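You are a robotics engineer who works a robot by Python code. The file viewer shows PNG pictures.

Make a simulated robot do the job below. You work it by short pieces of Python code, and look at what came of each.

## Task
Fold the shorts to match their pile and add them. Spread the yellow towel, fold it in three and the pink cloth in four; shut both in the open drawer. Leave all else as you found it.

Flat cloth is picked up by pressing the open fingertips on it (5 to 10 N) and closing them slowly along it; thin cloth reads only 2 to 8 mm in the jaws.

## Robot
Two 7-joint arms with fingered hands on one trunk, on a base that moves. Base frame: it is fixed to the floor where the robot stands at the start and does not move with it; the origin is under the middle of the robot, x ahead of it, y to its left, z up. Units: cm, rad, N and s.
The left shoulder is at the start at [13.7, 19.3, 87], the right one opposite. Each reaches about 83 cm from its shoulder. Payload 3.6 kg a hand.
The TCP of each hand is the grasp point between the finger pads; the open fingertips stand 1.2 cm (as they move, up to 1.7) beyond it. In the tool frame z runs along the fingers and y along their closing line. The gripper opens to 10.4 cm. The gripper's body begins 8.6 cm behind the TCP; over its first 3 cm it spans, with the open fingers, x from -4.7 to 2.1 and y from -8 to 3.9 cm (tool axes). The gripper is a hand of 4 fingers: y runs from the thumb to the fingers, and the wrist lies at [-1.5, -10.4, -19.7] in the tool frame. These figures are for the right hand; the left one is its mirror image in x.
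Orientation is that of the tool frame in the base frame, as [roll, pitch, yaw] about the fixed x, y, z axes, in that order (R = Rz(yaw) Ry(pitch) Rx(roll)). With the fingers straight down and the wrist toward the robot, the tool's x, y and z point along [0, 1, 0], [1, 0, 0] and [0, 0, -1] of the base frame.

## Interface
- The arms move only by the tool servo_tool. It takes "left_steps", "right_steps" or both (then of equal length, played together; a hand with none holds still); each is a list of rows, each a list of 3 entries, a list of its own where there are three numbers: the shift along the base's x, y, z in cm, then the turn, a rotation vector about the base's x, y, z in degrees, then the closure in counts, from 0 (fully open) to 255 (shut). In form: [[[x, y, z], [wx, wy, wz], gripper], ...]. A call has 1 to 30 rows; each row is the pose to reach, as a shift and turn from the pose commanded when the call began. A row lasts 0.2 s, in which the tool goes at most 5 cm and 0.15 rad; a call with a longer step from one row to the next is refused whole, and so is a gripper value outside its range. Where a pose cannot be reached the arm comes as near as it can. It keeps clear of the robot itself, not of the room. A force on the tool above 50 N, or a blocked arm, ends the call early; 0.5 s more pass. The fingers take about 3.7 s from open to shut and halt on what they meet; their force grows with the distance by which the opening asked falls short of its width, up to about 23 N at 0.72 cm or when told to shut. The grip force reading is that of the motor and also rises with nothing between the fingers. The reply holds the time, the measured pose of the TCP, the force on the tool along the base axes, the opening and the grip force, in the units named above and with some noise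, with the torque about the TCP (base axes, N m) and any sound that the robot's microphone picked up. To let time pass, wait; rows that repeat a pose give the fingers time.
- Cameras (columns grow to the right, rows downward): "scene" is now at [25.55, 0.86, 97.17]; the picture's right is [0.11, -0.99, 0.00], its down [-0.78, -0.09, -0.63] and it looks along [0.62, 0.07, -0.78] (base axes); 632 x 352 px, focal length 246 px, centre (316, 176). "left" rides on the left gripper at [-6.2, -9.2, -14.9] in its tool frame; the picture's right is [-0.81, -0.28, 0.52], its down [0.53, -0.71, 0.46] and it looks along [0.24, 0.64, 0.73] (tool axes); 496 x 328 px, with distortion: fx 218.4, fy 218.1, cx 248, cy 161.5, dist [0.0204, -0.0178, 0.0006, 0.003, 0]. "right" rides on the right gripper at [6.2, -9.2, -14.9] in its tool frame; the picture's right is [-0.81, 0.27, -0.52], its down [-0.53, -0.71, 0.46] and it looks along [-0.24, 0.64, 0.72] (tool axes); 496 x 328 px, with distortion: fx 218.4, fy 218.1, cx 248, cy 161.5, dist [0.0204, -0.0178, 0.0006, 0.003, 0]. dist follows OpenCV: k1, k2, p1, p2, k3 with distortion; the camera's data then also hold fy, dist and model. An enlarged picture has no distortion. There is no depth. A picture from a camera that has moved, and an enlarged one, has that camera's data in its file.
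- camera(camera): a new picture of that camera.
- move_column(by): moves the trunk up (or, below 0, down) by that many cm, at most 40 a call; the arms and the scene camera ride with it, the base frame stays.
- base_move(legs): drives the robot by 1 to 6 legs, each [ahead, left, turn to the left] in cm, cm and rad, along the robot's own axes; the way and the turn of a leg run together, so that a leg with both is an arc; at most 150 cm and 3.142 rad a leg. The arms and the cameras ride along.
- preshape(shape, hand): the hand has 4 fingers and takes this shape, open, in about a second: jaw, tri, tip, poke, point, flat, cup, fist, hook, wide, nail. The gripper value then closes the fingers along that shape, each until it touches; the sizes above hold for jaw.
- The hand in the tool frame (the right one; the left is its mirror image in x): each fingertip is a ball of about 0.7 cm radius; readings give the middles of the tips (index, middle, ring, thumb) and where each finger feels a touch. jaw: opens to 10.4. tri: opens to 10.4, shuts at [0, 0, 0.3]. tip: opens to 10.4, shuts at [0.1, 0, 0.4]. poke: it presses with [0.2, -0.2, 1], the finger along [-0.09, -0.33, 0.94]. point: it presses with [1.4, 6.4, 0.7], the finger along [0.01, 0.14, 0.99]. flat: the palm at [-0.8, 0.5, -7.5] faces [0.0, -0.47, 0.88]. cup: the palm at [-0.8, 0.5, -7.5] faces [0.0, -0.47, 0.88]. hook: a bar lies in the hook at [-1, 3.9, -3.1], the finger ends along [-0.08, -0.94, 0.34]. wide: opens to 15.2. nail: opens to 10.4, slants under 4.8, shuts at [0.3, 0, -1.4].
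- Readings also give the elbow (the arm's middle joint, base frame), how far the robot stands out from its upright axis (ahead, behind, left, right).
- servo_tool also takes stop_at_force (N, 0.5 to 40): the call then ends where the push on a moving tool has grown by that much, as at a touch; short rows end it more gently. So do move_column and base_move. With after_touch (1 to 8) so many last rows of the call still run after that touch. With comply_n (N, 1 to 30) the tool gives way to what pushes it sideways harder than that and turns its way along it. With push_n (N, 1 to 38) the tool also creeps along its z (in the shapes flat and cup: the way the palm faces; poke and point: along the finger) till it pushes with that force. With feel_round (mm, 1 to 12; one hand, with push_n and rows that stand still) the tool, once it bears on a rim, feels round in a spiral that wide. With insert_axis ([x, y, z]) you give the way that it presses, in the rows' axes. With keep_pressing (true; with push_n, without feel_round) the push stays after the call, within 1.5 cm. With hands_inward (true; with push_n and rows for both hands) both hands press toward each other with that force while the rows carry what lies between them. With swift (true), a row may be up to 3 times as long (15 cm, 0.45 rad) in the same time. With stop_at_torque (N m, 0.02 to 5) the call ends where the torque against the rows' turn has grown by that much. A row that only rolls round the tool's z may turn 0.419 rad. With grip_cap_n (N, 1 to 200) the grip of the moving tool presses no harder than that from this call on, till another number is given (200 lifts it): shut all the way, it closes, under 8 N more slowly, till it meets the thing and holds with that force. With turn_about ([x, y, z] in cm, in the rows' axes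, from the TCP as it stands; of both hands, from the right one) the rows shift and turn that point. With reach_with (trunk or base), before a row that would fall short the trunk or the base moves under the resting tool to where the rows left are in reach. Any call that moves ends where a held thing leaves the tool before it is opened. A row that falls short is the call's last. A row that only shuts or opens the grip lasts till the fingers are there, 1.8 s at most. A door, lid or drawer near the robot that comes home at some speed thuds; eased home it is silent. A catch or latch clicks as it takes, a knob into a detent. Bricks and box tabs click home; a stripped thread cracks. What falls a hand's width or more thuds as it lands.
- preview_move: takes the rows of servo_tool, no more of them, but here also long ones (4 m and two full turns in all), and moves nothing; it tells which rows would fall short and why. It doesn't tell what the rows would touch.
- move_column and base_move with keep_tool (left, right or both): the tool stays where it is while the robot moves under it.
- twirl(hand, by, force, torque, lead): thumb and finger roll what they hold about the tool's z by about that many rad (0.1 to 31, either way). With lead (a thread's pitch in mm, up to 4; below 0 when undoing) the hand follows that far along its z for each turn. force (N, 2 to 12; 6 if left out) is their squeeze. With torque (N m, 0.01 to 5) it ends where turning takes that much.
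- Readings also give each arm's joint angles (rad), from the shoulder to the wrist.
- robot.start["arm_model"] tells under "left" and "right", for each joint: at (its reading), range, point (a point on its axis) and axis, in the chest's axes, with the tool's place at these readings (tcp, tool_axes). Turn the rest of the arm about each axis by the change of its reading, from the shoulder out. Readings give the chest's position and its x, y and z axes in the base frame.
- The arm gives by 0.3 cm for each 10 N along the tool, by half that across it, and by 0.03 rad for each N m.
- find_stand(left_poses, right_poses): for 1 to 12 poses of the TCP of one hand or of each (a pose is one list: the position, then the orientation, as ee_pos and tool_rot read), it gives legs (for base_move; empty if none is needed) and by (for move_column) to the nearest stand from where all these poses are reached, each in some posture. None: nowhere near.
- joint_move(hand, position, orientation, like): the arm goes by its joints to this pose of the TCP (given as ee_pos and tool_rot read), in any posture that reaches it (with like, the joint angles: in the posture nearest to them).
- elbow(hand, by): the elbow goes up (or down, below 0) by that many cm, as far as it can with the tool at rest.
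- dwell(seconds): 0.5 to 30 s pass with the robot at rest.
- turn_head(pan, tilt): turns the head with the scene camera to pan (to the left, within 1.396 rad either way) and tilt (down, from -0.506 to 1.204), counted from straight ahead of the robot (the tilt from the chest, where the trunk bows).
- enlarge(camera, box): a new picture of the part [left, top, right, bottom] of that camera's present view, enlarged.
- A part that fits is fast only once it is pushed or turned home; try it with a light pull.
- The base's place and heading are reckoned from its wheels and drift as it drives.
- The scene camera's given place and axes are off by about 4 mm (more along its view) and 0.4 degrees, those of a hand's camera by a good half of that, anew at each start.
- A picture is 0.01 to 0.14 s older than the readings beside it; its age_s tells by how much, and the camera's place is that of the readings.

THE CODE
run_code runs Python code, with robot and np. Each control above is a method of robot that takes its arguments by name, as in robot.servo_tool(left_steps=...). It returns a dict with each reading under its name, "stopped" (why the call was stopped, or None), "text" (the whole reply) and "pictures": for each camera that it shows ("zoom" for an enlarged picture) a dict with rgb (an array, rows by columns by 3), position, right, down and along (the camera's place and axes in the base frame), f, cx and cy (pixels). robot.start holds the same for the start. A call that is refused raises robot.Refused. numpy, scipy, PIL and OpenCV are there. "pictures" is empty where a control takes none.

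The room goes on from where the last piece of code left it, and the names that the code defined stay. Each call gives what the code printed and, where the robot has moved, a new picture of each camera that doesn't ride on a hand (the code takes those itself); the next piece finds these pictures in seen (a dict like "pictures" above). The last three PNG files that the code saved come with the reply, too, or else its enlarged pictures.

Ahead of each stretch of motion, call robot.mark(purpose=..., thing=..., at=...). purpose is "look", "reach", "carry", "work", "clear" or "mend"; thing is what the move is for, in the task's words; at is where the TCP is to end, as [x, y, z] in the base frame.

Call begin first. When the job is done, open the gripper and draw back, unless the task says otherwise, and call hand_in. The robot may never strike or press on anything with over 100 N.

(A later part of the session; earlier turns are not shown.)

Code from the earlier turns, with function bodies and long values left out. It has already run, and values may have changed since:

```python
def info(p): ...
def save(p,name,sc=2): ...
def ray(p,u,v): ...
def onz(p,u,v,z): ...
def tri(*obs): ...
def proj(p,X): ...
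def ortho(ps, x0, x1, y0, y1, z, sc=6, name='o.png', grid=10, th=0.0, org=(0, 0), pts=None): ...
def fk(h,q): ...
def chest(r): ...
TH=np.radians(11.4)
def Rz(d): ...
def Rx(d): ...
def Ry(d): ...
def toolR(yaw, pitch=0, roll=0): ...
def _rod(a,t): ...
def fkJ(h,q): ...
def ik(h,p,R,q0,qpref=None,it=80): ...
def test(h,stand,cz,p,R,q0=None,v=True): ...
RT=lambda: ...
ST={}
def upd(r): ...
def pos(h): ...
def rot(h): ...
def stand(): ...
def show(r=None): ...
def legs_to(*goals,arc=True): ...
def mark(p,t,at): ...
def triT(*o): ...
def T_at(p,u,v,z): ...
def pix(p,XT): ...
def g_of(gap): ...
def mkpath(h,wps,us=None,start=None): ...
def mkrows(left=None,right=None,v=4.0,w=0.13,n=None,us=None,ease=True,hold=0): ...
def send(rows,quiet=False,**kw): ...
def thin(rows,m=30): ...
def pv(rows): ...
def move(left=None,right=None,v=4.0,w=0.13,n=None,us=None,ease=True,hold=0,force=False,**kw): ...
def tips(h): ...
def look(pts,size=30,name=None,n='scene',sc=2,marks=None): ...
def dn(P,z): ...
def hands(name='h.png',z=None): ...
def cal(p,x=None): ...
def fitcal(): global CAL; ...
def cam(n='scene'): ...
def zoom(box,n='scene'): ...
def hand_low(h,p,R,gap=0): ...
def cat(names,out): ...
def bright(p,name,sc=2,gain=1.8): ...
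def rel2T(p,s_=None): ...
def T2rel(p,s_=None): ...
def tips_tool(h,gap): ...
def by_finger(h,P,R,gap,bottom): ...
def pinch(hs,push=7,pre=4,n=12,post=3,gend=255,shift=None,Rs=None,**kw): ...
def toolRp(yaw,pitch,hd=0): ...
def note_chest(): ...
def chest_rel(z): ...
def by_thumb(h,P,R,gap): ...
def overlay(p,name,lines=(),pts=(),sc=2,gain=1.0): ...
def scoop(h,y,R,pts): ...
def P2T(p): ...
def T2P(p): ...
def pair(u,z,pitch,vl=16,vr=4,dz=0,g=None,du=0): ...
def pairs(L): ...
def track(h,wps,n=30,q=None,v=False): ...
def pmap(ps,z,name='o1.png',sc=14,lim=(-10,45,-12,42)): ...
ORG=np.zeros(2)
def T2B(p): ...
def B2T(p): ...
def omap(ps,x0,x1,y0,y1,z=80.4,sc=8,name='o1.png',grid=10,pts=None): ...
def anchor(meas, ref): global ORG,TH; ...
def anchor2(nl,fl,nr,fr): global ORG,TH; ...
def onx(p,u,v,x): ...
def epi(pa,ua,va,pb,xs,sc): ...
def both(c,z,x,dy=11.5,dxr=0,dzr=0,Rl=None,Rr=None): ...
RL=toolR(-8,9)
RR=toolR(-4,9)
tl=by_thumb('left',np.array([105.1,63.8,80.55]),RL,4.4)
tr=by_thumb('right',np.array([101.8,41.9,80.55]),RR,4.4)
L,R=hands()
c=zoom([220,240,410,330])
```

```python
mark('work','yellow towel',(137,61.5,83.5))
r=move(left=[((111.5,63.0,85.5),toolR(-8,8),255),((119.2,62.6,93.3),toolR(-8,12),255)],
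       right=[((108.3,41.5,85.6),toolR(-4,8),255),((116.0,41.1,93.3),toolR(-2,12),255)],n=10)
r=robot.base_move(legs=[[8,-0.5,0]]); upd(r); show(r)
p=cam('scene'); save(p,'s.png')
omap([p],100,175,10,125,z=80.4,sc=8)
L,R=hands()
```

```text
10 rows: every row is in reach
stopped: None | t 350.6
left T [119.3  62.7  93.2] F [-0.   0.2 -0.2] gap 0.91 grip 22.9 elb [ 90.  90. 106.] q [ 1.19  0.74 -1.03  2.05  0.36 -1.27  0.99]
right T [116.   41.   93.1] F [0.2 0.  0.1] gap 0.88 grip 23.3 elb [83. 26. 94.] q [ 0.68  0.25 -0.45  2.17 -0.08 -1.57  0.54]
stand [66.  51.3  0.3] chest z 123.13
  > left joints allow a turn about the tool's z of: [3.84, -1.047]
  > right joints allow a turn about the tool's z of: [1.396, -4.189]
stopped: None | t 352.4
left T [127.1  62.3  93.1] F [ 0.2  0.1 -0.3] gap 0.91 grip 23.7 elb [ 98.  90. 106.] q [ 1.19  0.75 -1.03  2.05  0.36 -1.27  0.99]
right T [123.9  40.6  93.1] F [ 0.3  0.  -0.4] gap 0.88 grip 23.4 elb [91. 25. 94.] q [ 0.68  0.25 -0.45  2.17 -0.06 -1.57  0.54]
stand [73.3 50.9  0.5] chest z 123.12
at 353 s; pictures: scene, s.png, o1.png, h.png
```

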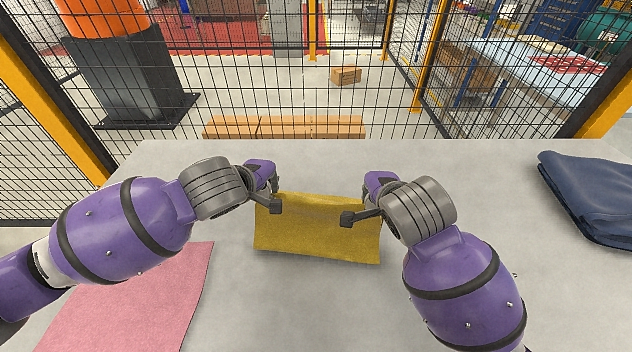

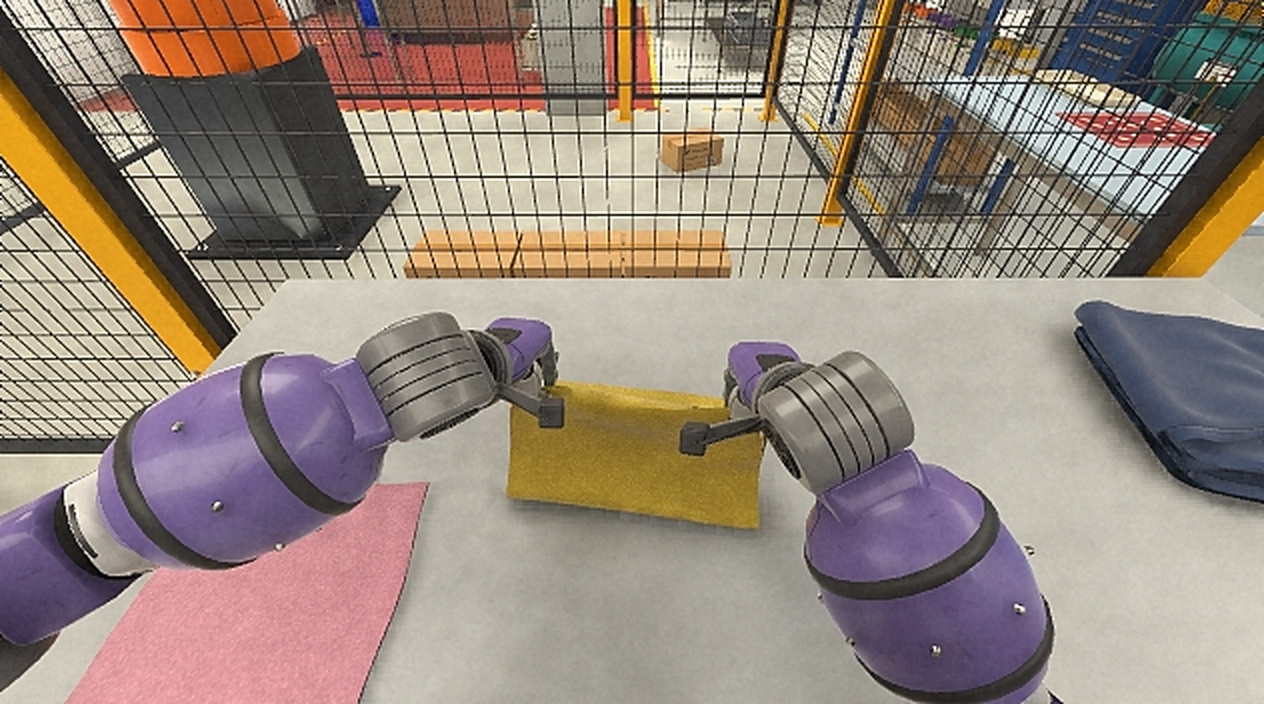

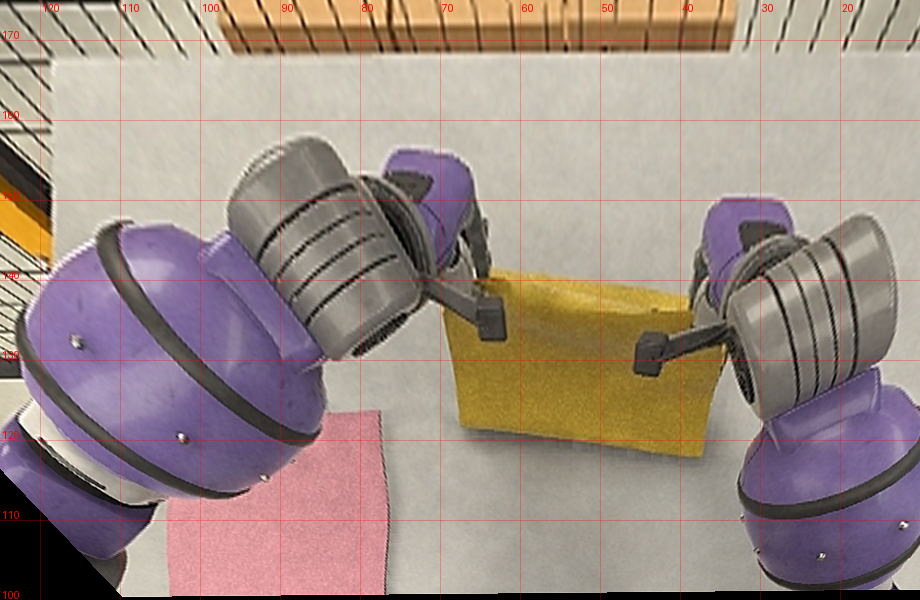

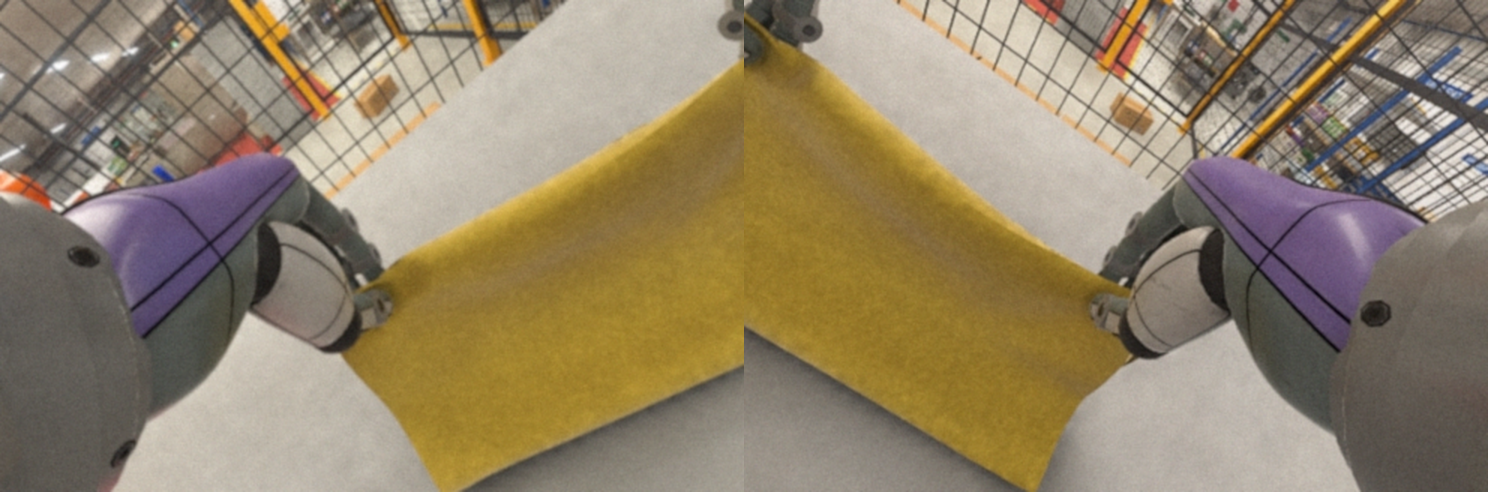

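```python
r=move(left=[((132.8,61.9,88.5),toolR(-8,0),255),((137.0,61.6,83.6),toolR(-8,-16),255)],
       right=[((129.6,40.3,88.5),toolR(-2,0),255),((133.8,40.1,83.6),toolR(-2,-16),255)],n=11)
p=cam('scene'); save(p,'s.png')
omap([p],105,155,25,80,z=81,sc=14)
L,R=hands()
```

```text
11 rows: every row is in reach
stopped: None | t 355.8
left T [136.9  61.6  83.6] F [ 0.1  0.1 -0.3] gap 0.53 grip 22.8 elb [107.  77. 108.] q [ 1.45  0.28 -1.07  0.94  0.82 -1.19  0.44]
right T [133.7  40.1  83.6] F [-0.3  0.1  0. ] gap 0.59 grip 23.3 elb [103.  28. 102.] q [ 1.16  0.19 -0.56  1.2   0.35 -1.47  0.48]
stand [73.3 50.9  0.5] chest z 123.15
  > left joints allow a turn about the tool's z of: [0.698, -0.873]
  > right joints allow a turn about the tool's z of: [1.047, -1.047]
at 356 s; pictures: scene, s.png, o1.png, h.png
```

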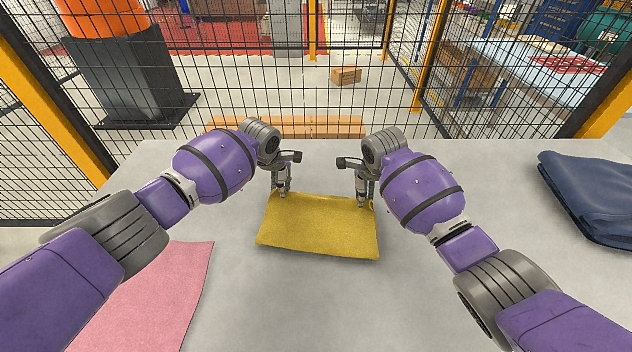

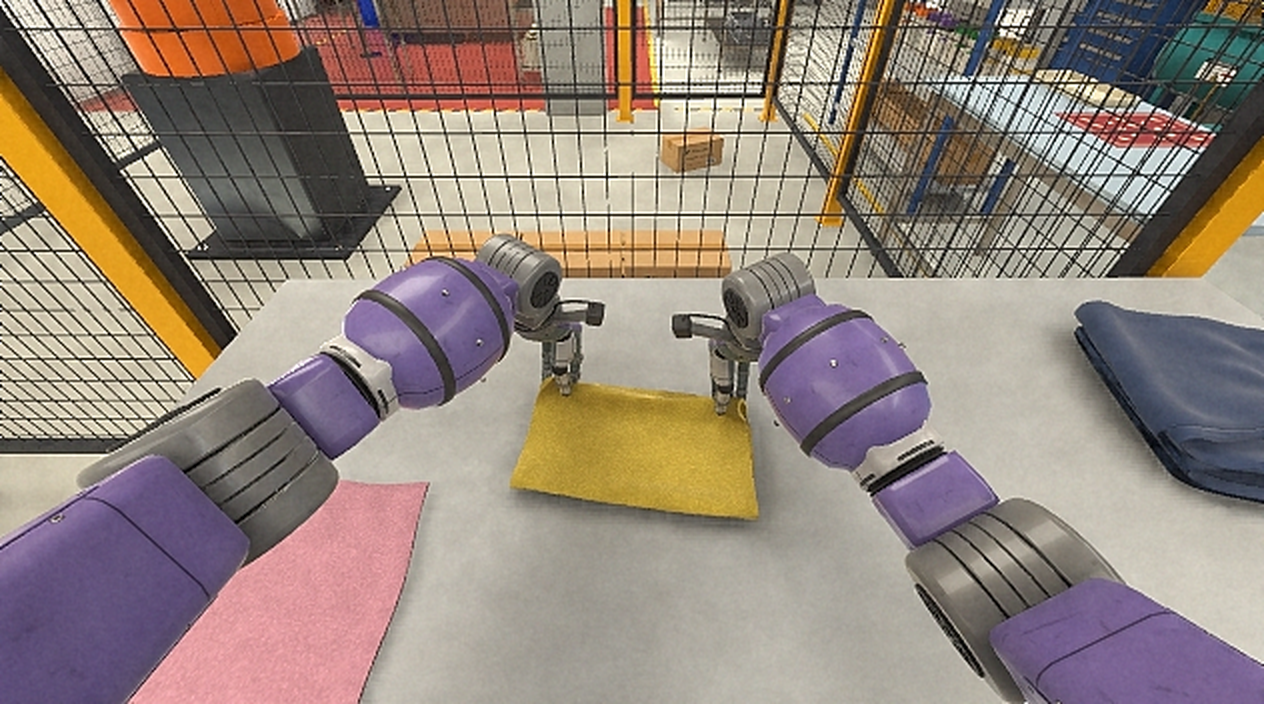

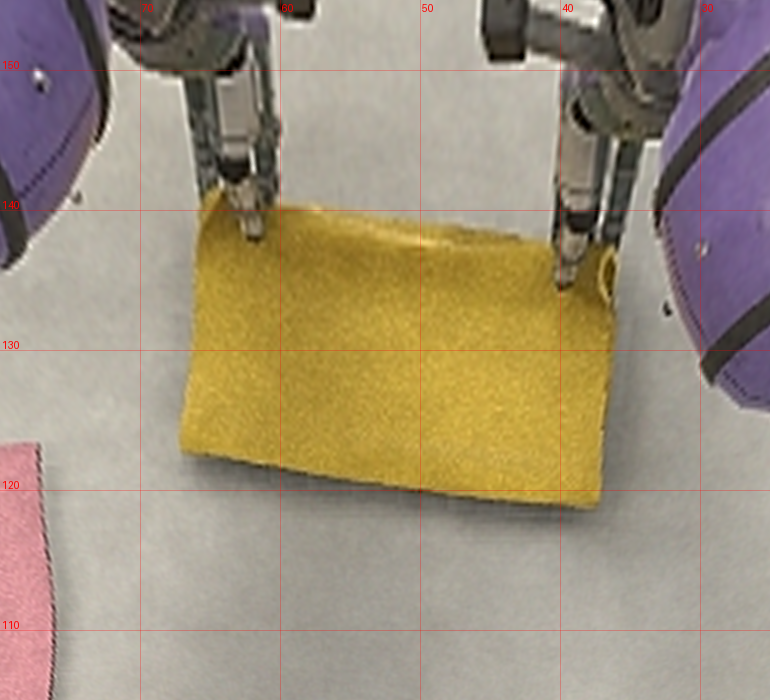

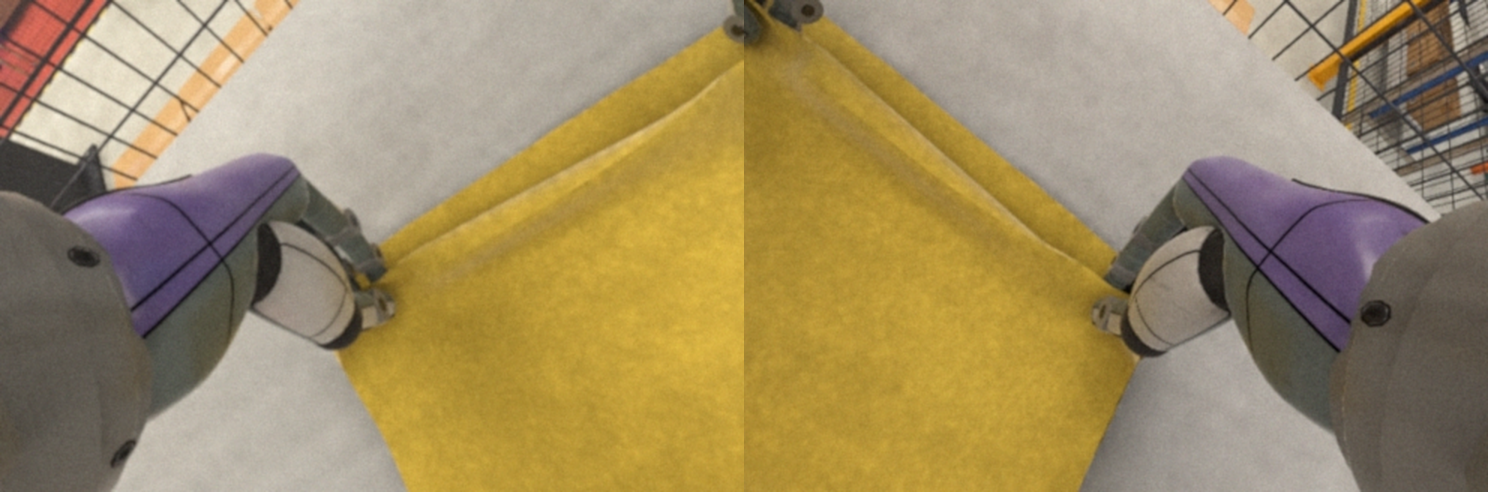

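```python
for P,off,far,cr in ((L,0,[(400,237),(550,130),(720,27)],[(420,255),(560,178),(660,120)]),(R,744,[(840,28),(960,127),(1110,243)],[(860,95),(960,177),(1060,252)])):
    print('far',[T_at(P,(u-off)/1.5,v/1.5,80.5).round(1).tolist() for u,v in far])
    print('crease',[T_at(P,(u-off)/1.5,v/1.5,83.3).round(1).tolist() for u,v in cr])
c=zoom([245,175,390,270]); save(c,'z3.png',sc=2)
```

```text
far [[140.6, 58.6, 80.5], [139.6, 47.6, 80.5], [138.0, 38.4, 80.5]]
crease [[137.6, 58.0, 83.3], [136.2, 50.3, 83.3], [135.4, 45.7, 83.3]]
far [[140.9, 60.7, 80.5], [139.7, 52.6, 80.5], [138.2, 40.8, 80.5]]
crease [[136.8, 55.9, 83.3], [135.8, 50.3, 83.3], [134.9, 44.0, 83.3]]
at 356 s; pictures: z3.png
```

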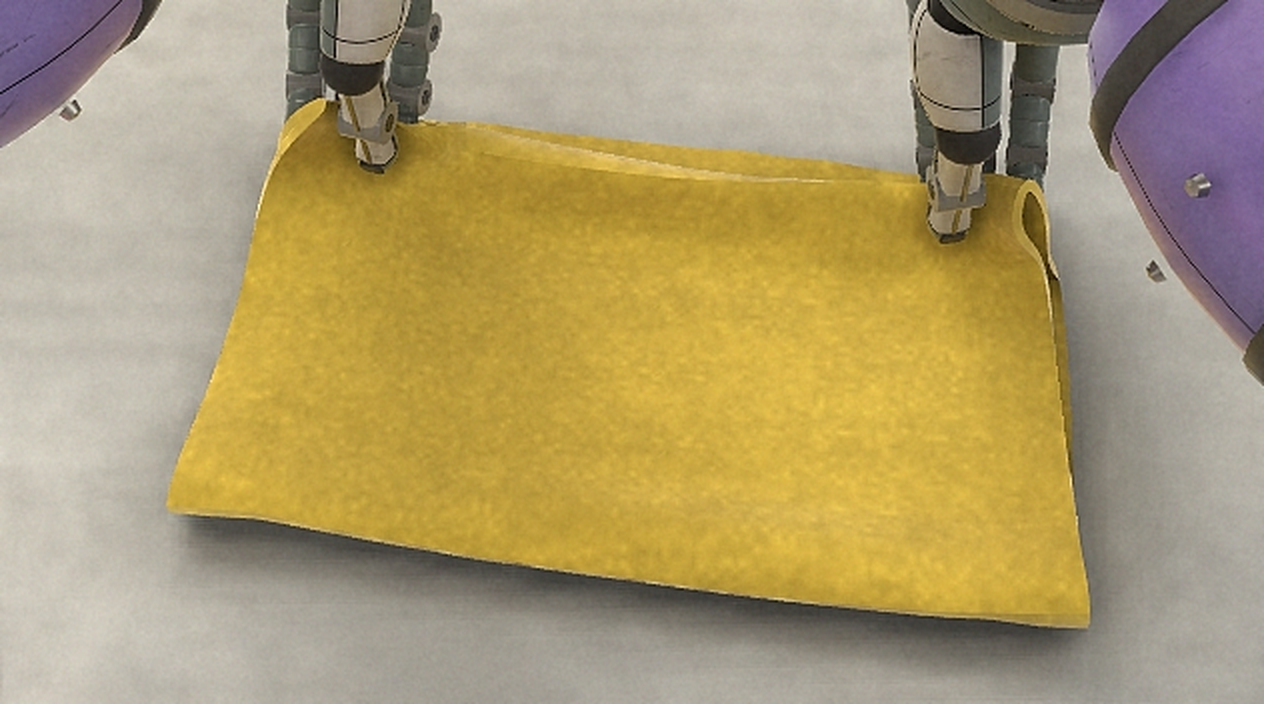

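```python
g=g_of(4.6)
mark('clear','yellow towel',(122,64,95))
r=move(left=[((138.3,61.5,83.4),toolR(-8,-13),255),((139.6,61.4,83.7),toolR(-8,-10),g_of(2.8)),((140.6,61.3,86.5),toolR(-8,-4),g),((136,62,92),toolR(-12,4),g),((122,66,96),toolR(-25,10),g)],
       right=[((135.2,40.0,83.4),toolR(-2,-13),255),((136.5,39.9,83.7),toolR(-2,-10),g_of(2.8)),((137.5,39.8,86.5),toolR(-2,-4),g),((133,39,92),toolR(6,4),g),((120,35,96),toolR(25,10),g)],us=[0.12,0.36,0.52,0.7,1],n=24,ease=False)
p=cam('scene'); save(p,'s.png')
c=zoom([245,175,390,270]); save(c,'z3.png',sc=2)
omap([c],105,155,25,80,z=82,sc=14)
```

```text
24 rows: every row is in reach
stopped: None | t 361.3
left T [122.  66.  96.] F [ 0.1  0.5 -0.4] gap 4.48 grip 0.2 elb [ 93.  96. 111.] q [ 1.18  1.04 -0.96  2.21  0.72 -1.04  0.7 ]
right T [120.  35.  96.] F [-0.   0.3  0.3] gap 4.3 grip 0.0 elb [ 88.  11. 100.] q [ 0.66  0.75 -0.3   2.29  0.69 -1.32  0.32]
stand [73.3 50.9  0.5] chest z 123.15
  > left joints allow a turn about the tool's z of: [3.665, -2.094]
  > right joints allow a turn about the tool's z of: [1.047, -3.84]
at 361 s; pictures: scene, s.png, z3.png, o1.png
```

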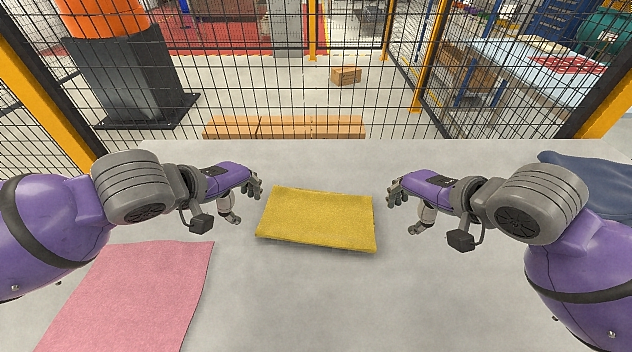

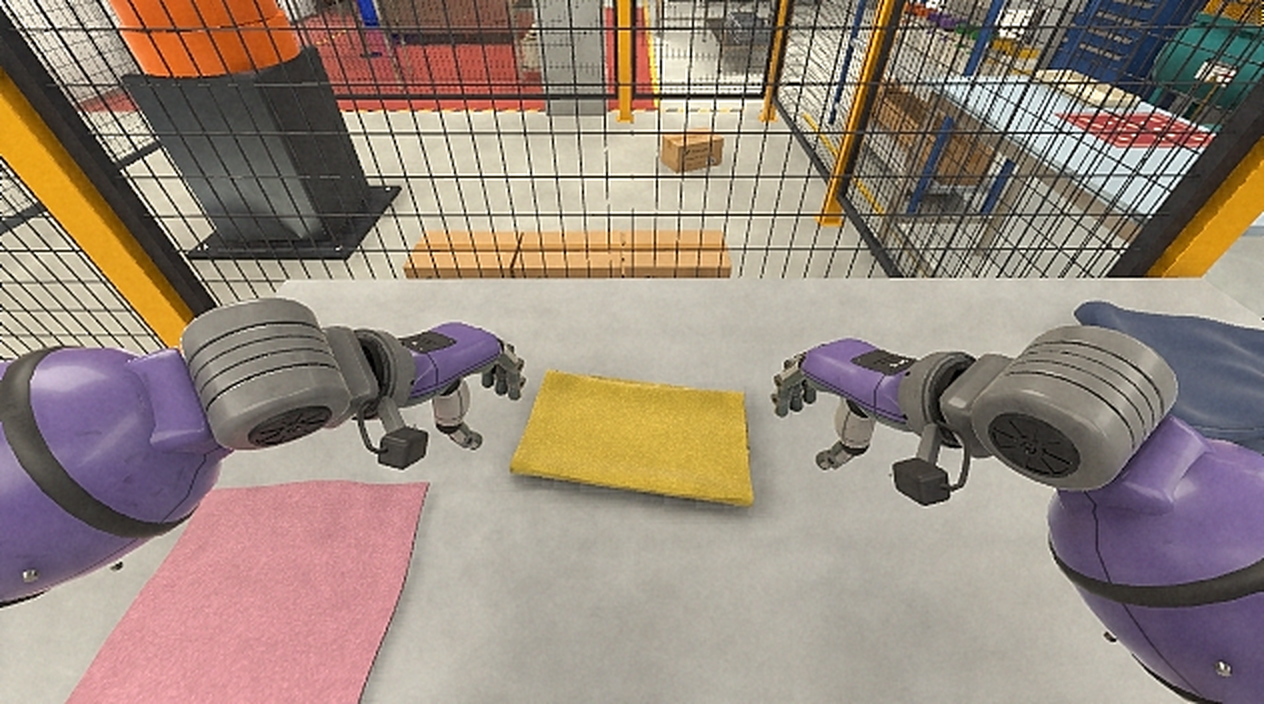

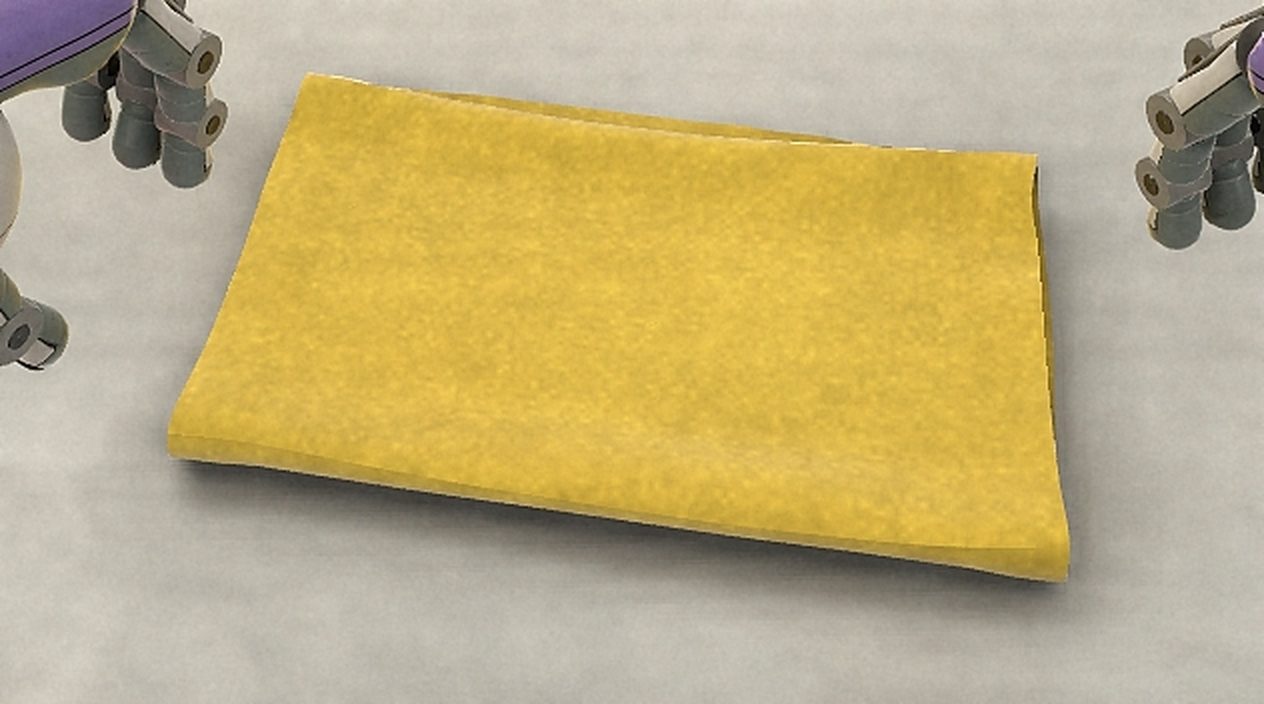

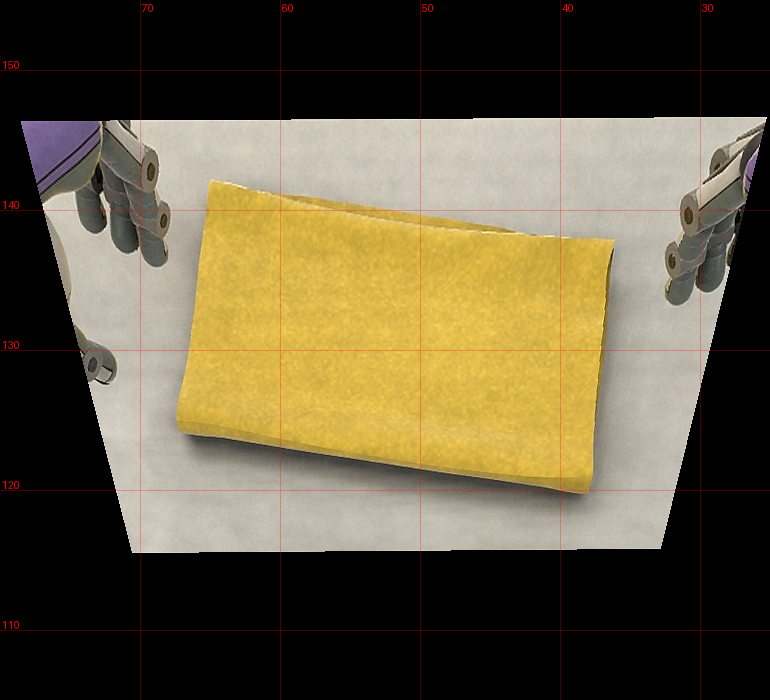

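```python
mark('reach','pink cloth',(112,105,96))
lg=legs_to((64,90,0)); print(lg)
r=robot.base_move(legs=lg); upd(r); show(r)
r=robot.turn_head(pan=0,tilt=0.85); upd(r)
p=cam('scene'); save(p,'s.png')
omap([p],85,175,30,125,z=80.0,sc=8)
```

```text
[[-9.18, 39.09, -0.0087]]
stopped: None | t 365.1
left T [113.  104.6  96. ] F [0.1 0.5 0. ] gap 4.48 grip 0.1 elb [ 84. 135. 111.] q [ 1.18  1.04 -0.96  2.21  0.72 -1.04  0.69]
right T [111.1  73.7  96. ] F [-0.5  0.5  0.2] gap 4.3 grip 0.0 elb [ 80.  50. 100.] q [ 0.66  0.75 -0.3   2.29  0.69 -1.32  0.32]
stand [64.8 89.6  0.8] chest z 123.16
at 366 s; pictures: scene, s.png, o1.png
```

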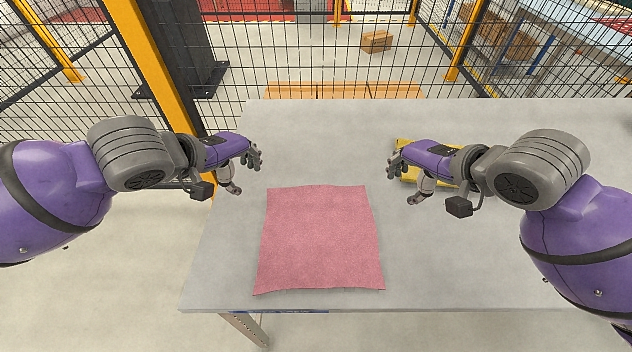

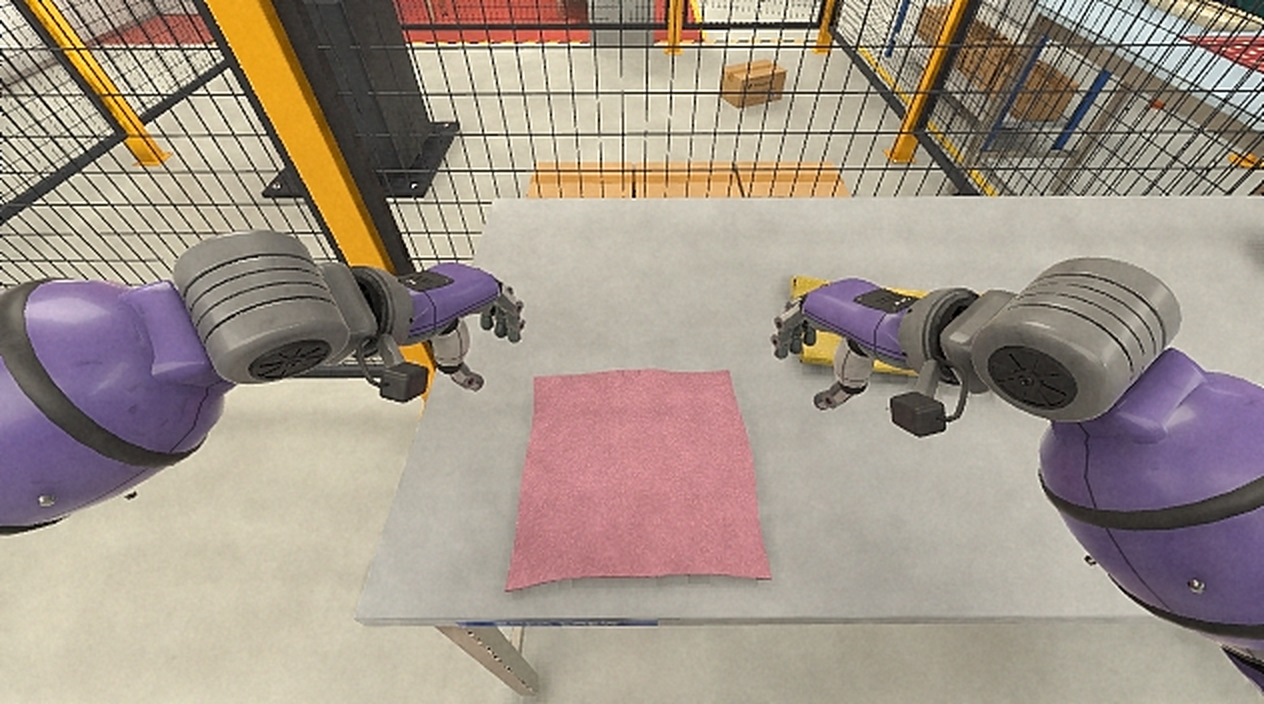

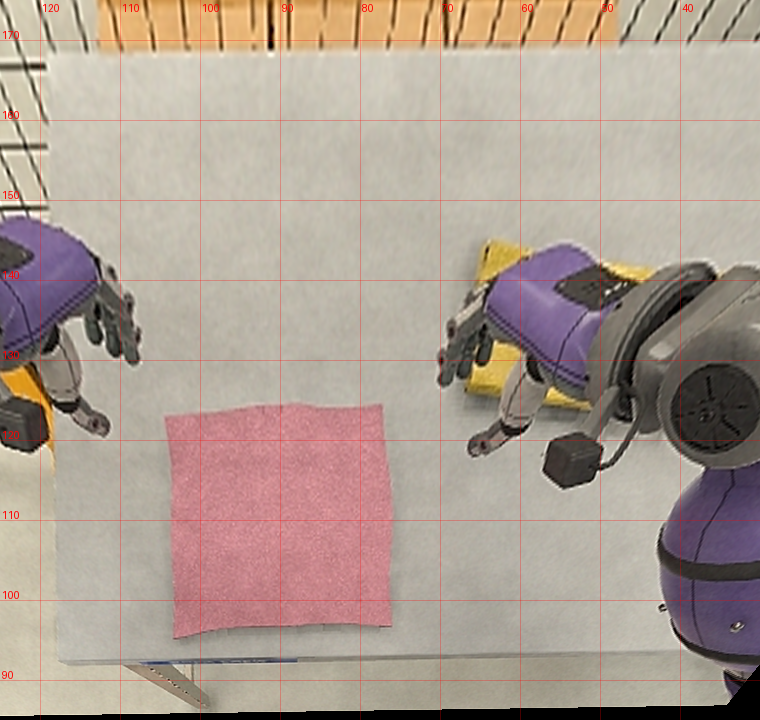

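```python
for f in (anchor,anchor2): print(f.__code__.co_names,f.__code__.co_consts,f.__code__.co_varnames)
c=zoom([235,175,405,320]); save(c,'z3.png',sc=2)
d=zoom([160,285,240,330]); save(d,'z1.png',sc=1)
e=zoom([480,285,560,330]); save(e,'z2.png',sc=1)
print(TH,ORG)
```

```text
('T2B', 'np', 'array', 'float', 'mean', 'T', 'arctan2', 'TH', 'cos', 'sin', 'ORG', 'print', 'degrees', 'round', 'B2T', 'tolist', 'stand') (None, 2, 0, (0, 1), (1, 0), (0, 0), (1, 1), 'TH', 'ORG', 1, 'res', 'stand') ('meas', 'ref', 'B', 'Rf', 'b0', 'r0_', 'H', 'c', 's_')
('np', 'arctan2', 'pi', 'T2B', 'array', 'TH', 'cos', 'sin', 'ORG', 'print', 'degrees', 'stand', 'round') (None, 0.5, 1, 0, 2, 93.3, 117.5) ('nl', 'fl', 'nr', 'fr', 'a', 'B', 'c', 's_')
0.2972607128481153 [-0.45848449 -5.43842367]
at 366 s; pictures: z3.png, z1.png, z2.png
```

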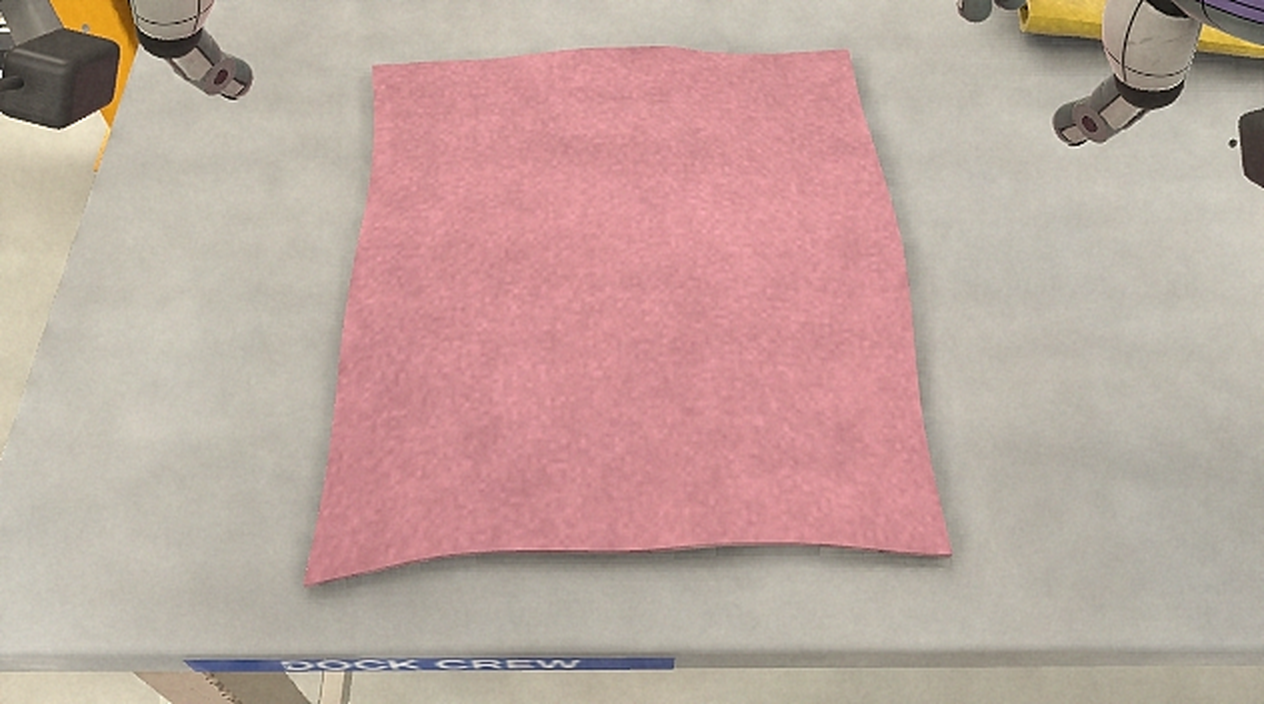

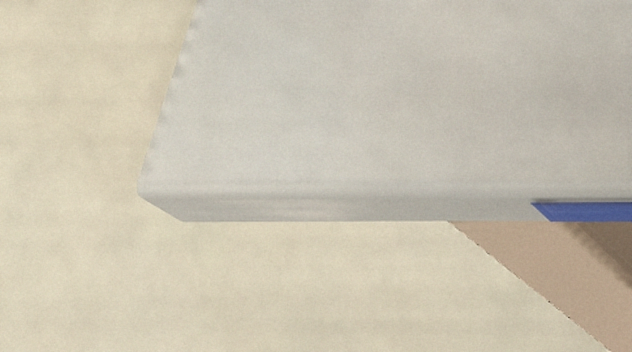

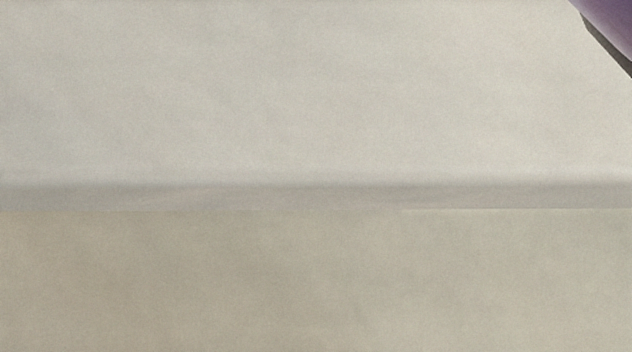

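```python
nl=T_at(d,136,196,80); nr=T_at(e,600,186,80); fl=T_at(p,493/2,198/2,80); fr=T_at(p,1250/2,196/2,80)
print(nl,nr,fl,fr, T_at(d,184,221,77),T_at(e,600,208,77))
anchor2(nl,fl,nr,fr)
p=cam('scene'); c=zoom([235,175,405,320])
out={'FL':(373,67),'Fm':(610,47),'FR':(848,50),'R1':(890,190),'R2':(908,300),'R3':(925,430),'NR':(951,553),'Nm':(630,548),'NL':(305,584),'L3':(330,430),'L2':(347,300),'L1':(370,190)}
for k,(u,v) in out.items(): print(k,T_at(c,u/2,v/2,80.35).round(1))
omap([c],88,130,68,112,z=80.35,sc=18,grid=5)
for st in (64.8,):
  for h,x,yw in (('left',119.5,-90),('right',101,90),('left',101,-90),('right',119.5,90),('left',111,-90),('right',93,90)):
    test(h,(st,89.6,0),123,np.array([x,90,81.4]),toolR(yw,0),ST[h+'_joint angles'])
```

```text
[ 92.3 117.7  80. ] [93.6 43.2 80. ] [168.5 119.4  80. ] [170.4 -31.4  80. ] [ 92.4 117.8  77. ] [93.8 40.9 77. ]
0.8607744493787816 [65.4 89.8 -0. ]
FL [123.4 103.8  80.4]
Fm [124.8  90.3  80.4]
FR [124.5  76.6  80.4]
R1 [115.1  75.7  80.4]
R2 [108.8  75.8  80.4]
R3 [102.4  76.   80.4]
NR [97.1 75.8 80.4]
Nm [97.3 89.4 80.4]
NL [ 95.9 103.   80.4]
L3 [102.4 103.   80.4]
L2 [108.9 103.1  80.4]
L1 [115.2 102.8  80.4]
left [120.  90.  81.] err 0.1 q [ 1.22  0.16 -0.71  1.    1.18 -1.32 -1.16] marg 0.57 j2 elb [ 30.  22. 103.] wr [ 56.  11. 101.]
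right [101.  90.  81.] err 0.1 q [ 1.01  0.59 -1.09  1.91  1.13 -1.1  -0.55] marg 0.61 j4 elb [ 22. -34. 100.] wr [ 38. -10. 101.]
left [101.  90.  81.] err 0.1 q [ 1.    0.61 -1.07  1.91  1.14 -1.1  -0.57] marg 0.60 j4 elb [ 22.  35. 101.] wr [ 38.  11. 101.]
right [120.  90.  81.] err 0.1 q [ 1.22  0.15 -0.72  0.99  1.17 -1.32 -1.15] marg 0.55 j2 elb [ 30. -22. 103.] wr [ 56. -10. 101.]
left [111.  90.  81.] err 0.1 q [ 1.08  0.4  -0.89  1.5   1.22 -1.24 -0.86] marg 0.77 j6 elb [ 25.  29. 100.] wr [ 48.  11. 101.]
right [93. 90. 81.] err 0.0 q [ 0.96  0.7  -1.24  2.16  0.94 -1.03 -0.32] marg 0.35 j4 elb [ 20. -37. 101.] wr [ 30. -10. 101.]
at 366 s; pictures: o1.png
```

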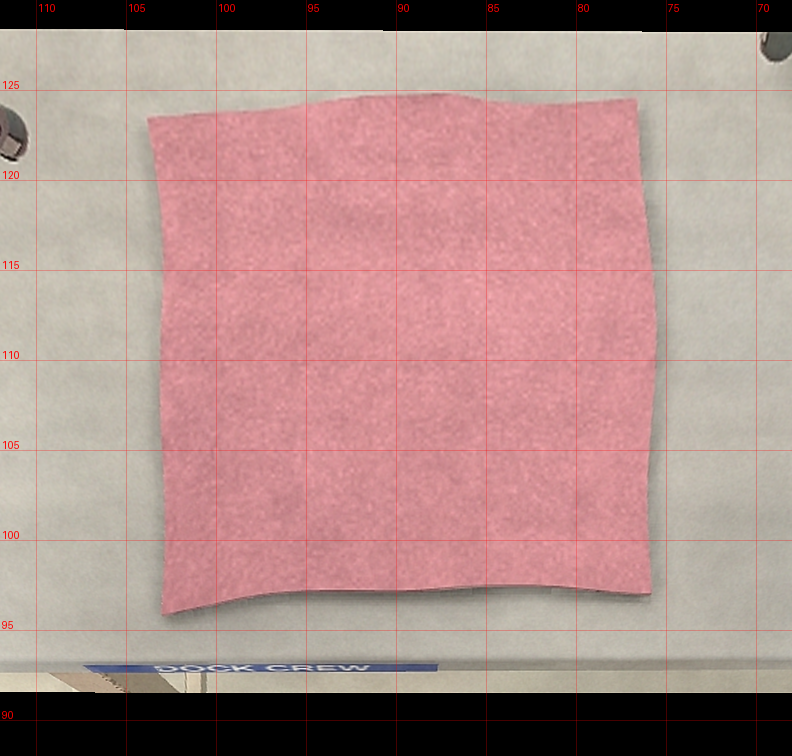

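```python
RL=toolR(-89,0); RR=toolR(91,0); g=g_of(4.2)
PL=np.array([120.2,89.85,81.3]); PR=np.array([100.8,89.5,81.3])
mark('reach','pink cloth',PL)
r=move(left=[((118.5,95,91),toolR(-65,4),g),(PL+[0,0,2.5],RL,g)],right=[((103,84,91),toolR(67,4),g),(PR+[0,0,2.5],RR,g)],n=16)
r=move(left=[(PL,RL,g)],right=[(PR,RR,g)],n=4,ease=False,stop_at_force=2)
print(ST.get('left_touch'),ST.get('right_touch'),tips('left').round(1),tips('right').round(1))
c=zoom([235,175,405,320]); save(c,'z3.png',sc=2)
L,R=hands()
```

```text
16 rows: every row is in reach
stopped: None | t 369.7
left T [120.1  89.8  83.8] F [-0.   0.5 -0.2] gap 4.3 grip 0.0 elb [ 98. 116. 107.] q [ 1.41  0.33 -1.16  1.09  1.56 -1.11 -1.03]
right T [100.8  89.5  83.8] F [0.  0.1 0.3] gap 4.17 grip 0.1 elb [85. 57. 98.] q [ 0.86  0.52 -0.87  1.99  1.07 -1.3  -0.61]
stand [65.4 89.8 -0. ] chest z 123.16
  > left joints allow a turn about the tool's z of: [0.524, -2.618]
  > right joints allow a turn about the tool's z of: [2.094, -3.142]
4 rows: every row is in reach
stopped: stopped in row 4 (left hand): the force on the tool changed by as much as was asked; the commanded pose now lies on the row's line, as far along as the tool got | t 371.5
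left T [120.2  89.8  81.6] F [0.3 0.3 1.5] gap 4.27 grip 0.1 elb [ 97. 115. 106.] q [ 1.38  0.3  -1.16  1.01  1.55 -1.09 -1.09]
right T [100.8  89.4  81.6] F [0.1 0.6 0.1] gap 4.3 grip 0.1 elb [84. 57. 98.] q [ 0.83  0.52 -0.88  1.94  1.06 -1.25 -0.65]
stand [65.4 89.8 -0. ] chest z 123.15
  > left joints allow a turn about the tool's z of: [0.524, -2.443]
  > right joints allow a turn about the tool's z of: [1.92, -3.142]
  > stopped in row 4 (left hand): the force on the tool changed by as much as was asked; the commanded pose now lies on the row's line, as far along as the tool got
[None, None, None, [-0.39, -3.42, 1.16]] None [[119.6  87.   81.2]
 [121.4  87.1  81.2]
 [123.1  87.   81.5]
 [120.2  92.7  81.3]] [[100.   92.2  81.1]
 [101.8  92.3  81.1]
 [103.5  92.3  81.6]
 [100.8  86.6  81.3]]
at 371 s; pictures: scene, z3.png, h.png
```

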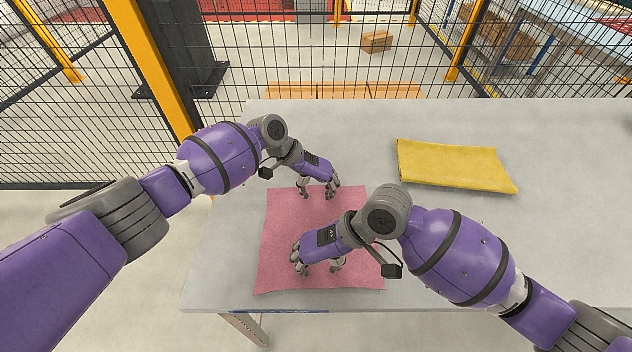

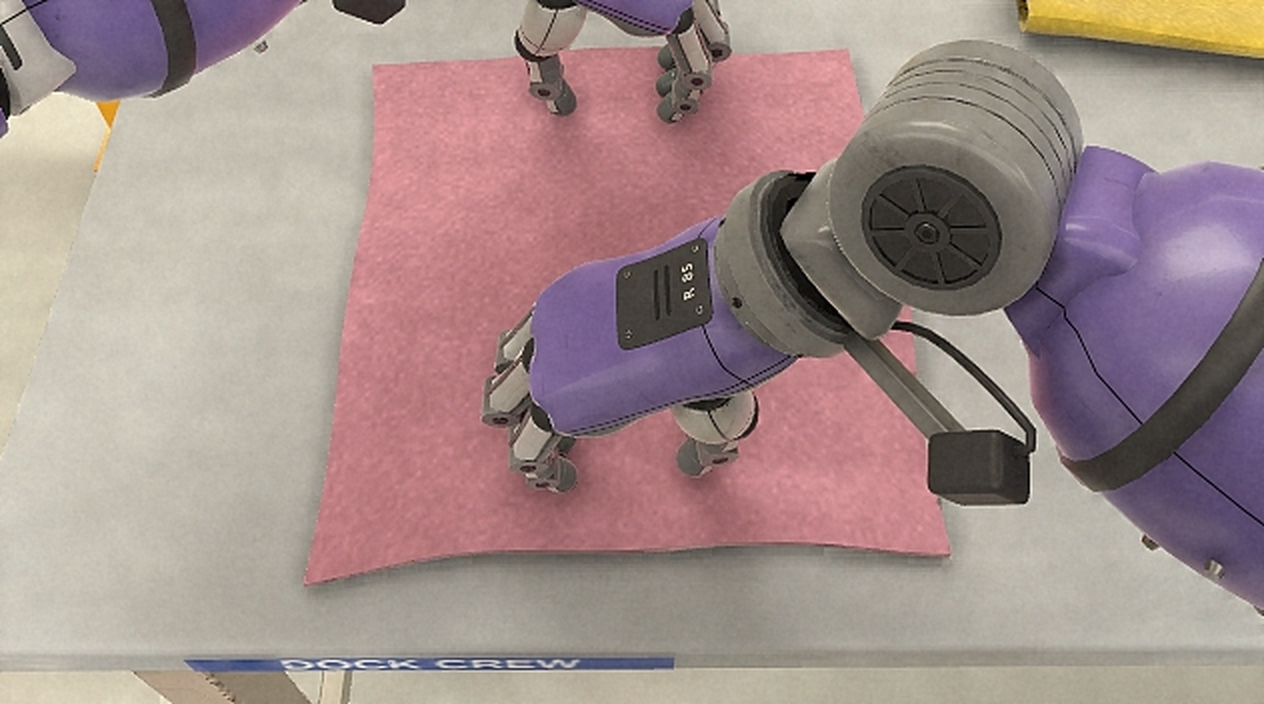

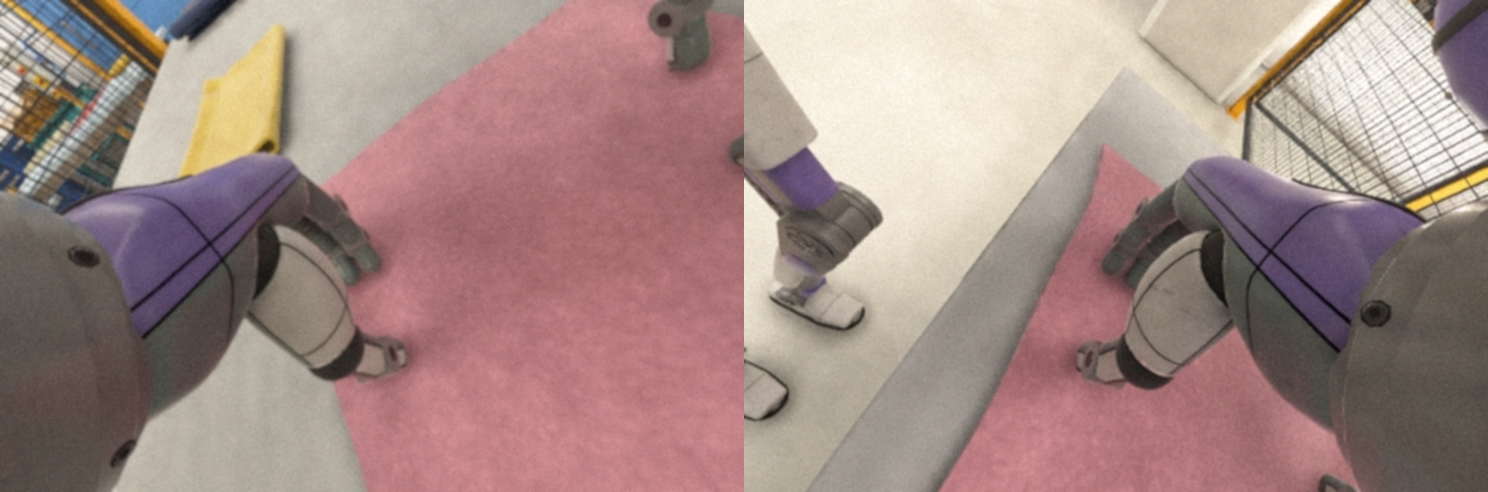

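```python
mark('work','pink cloth',pos('left'))
r=pinch(['left','right'],push=7,pre=4,n=12,post=3)
c=zoom([235,175,405,320]); save(c,'z3.png',sc=2)
L,R=hands()
```

```text
stopped: None | t 378.4
left T [120.2  89.8  81.3] F [-1.6 -0.5  7.5] gap 0.38 grip 22.5 elb [ 97. 115. 106.] q [ 1.38  0.29 -1.15  1.    1.56 -1.09 -1.11]
right T [100.9  89.6  81.3] F [ 0.2 -1.   8.2] gap 0.53 grip 22.6 elb [84. 57. 98.] q [ 0.83  0.52 -0.88  1.93  1.06 -1.24 -0.66]
stand [65.4 89.7 -0. ] chest z 123.16
  > left_mean force: [-0.07, 0.01, 6.49]
  > right_mean force: [-0.19, 0.47, 6.57]
  > left joints allow a turn about the tool's z of: [0.349, -2.443]
  > right joints allow a turn about the tool's z of: [1.745, -3.142]
at 378 s; pictures: scene, z3.png, h.png
```

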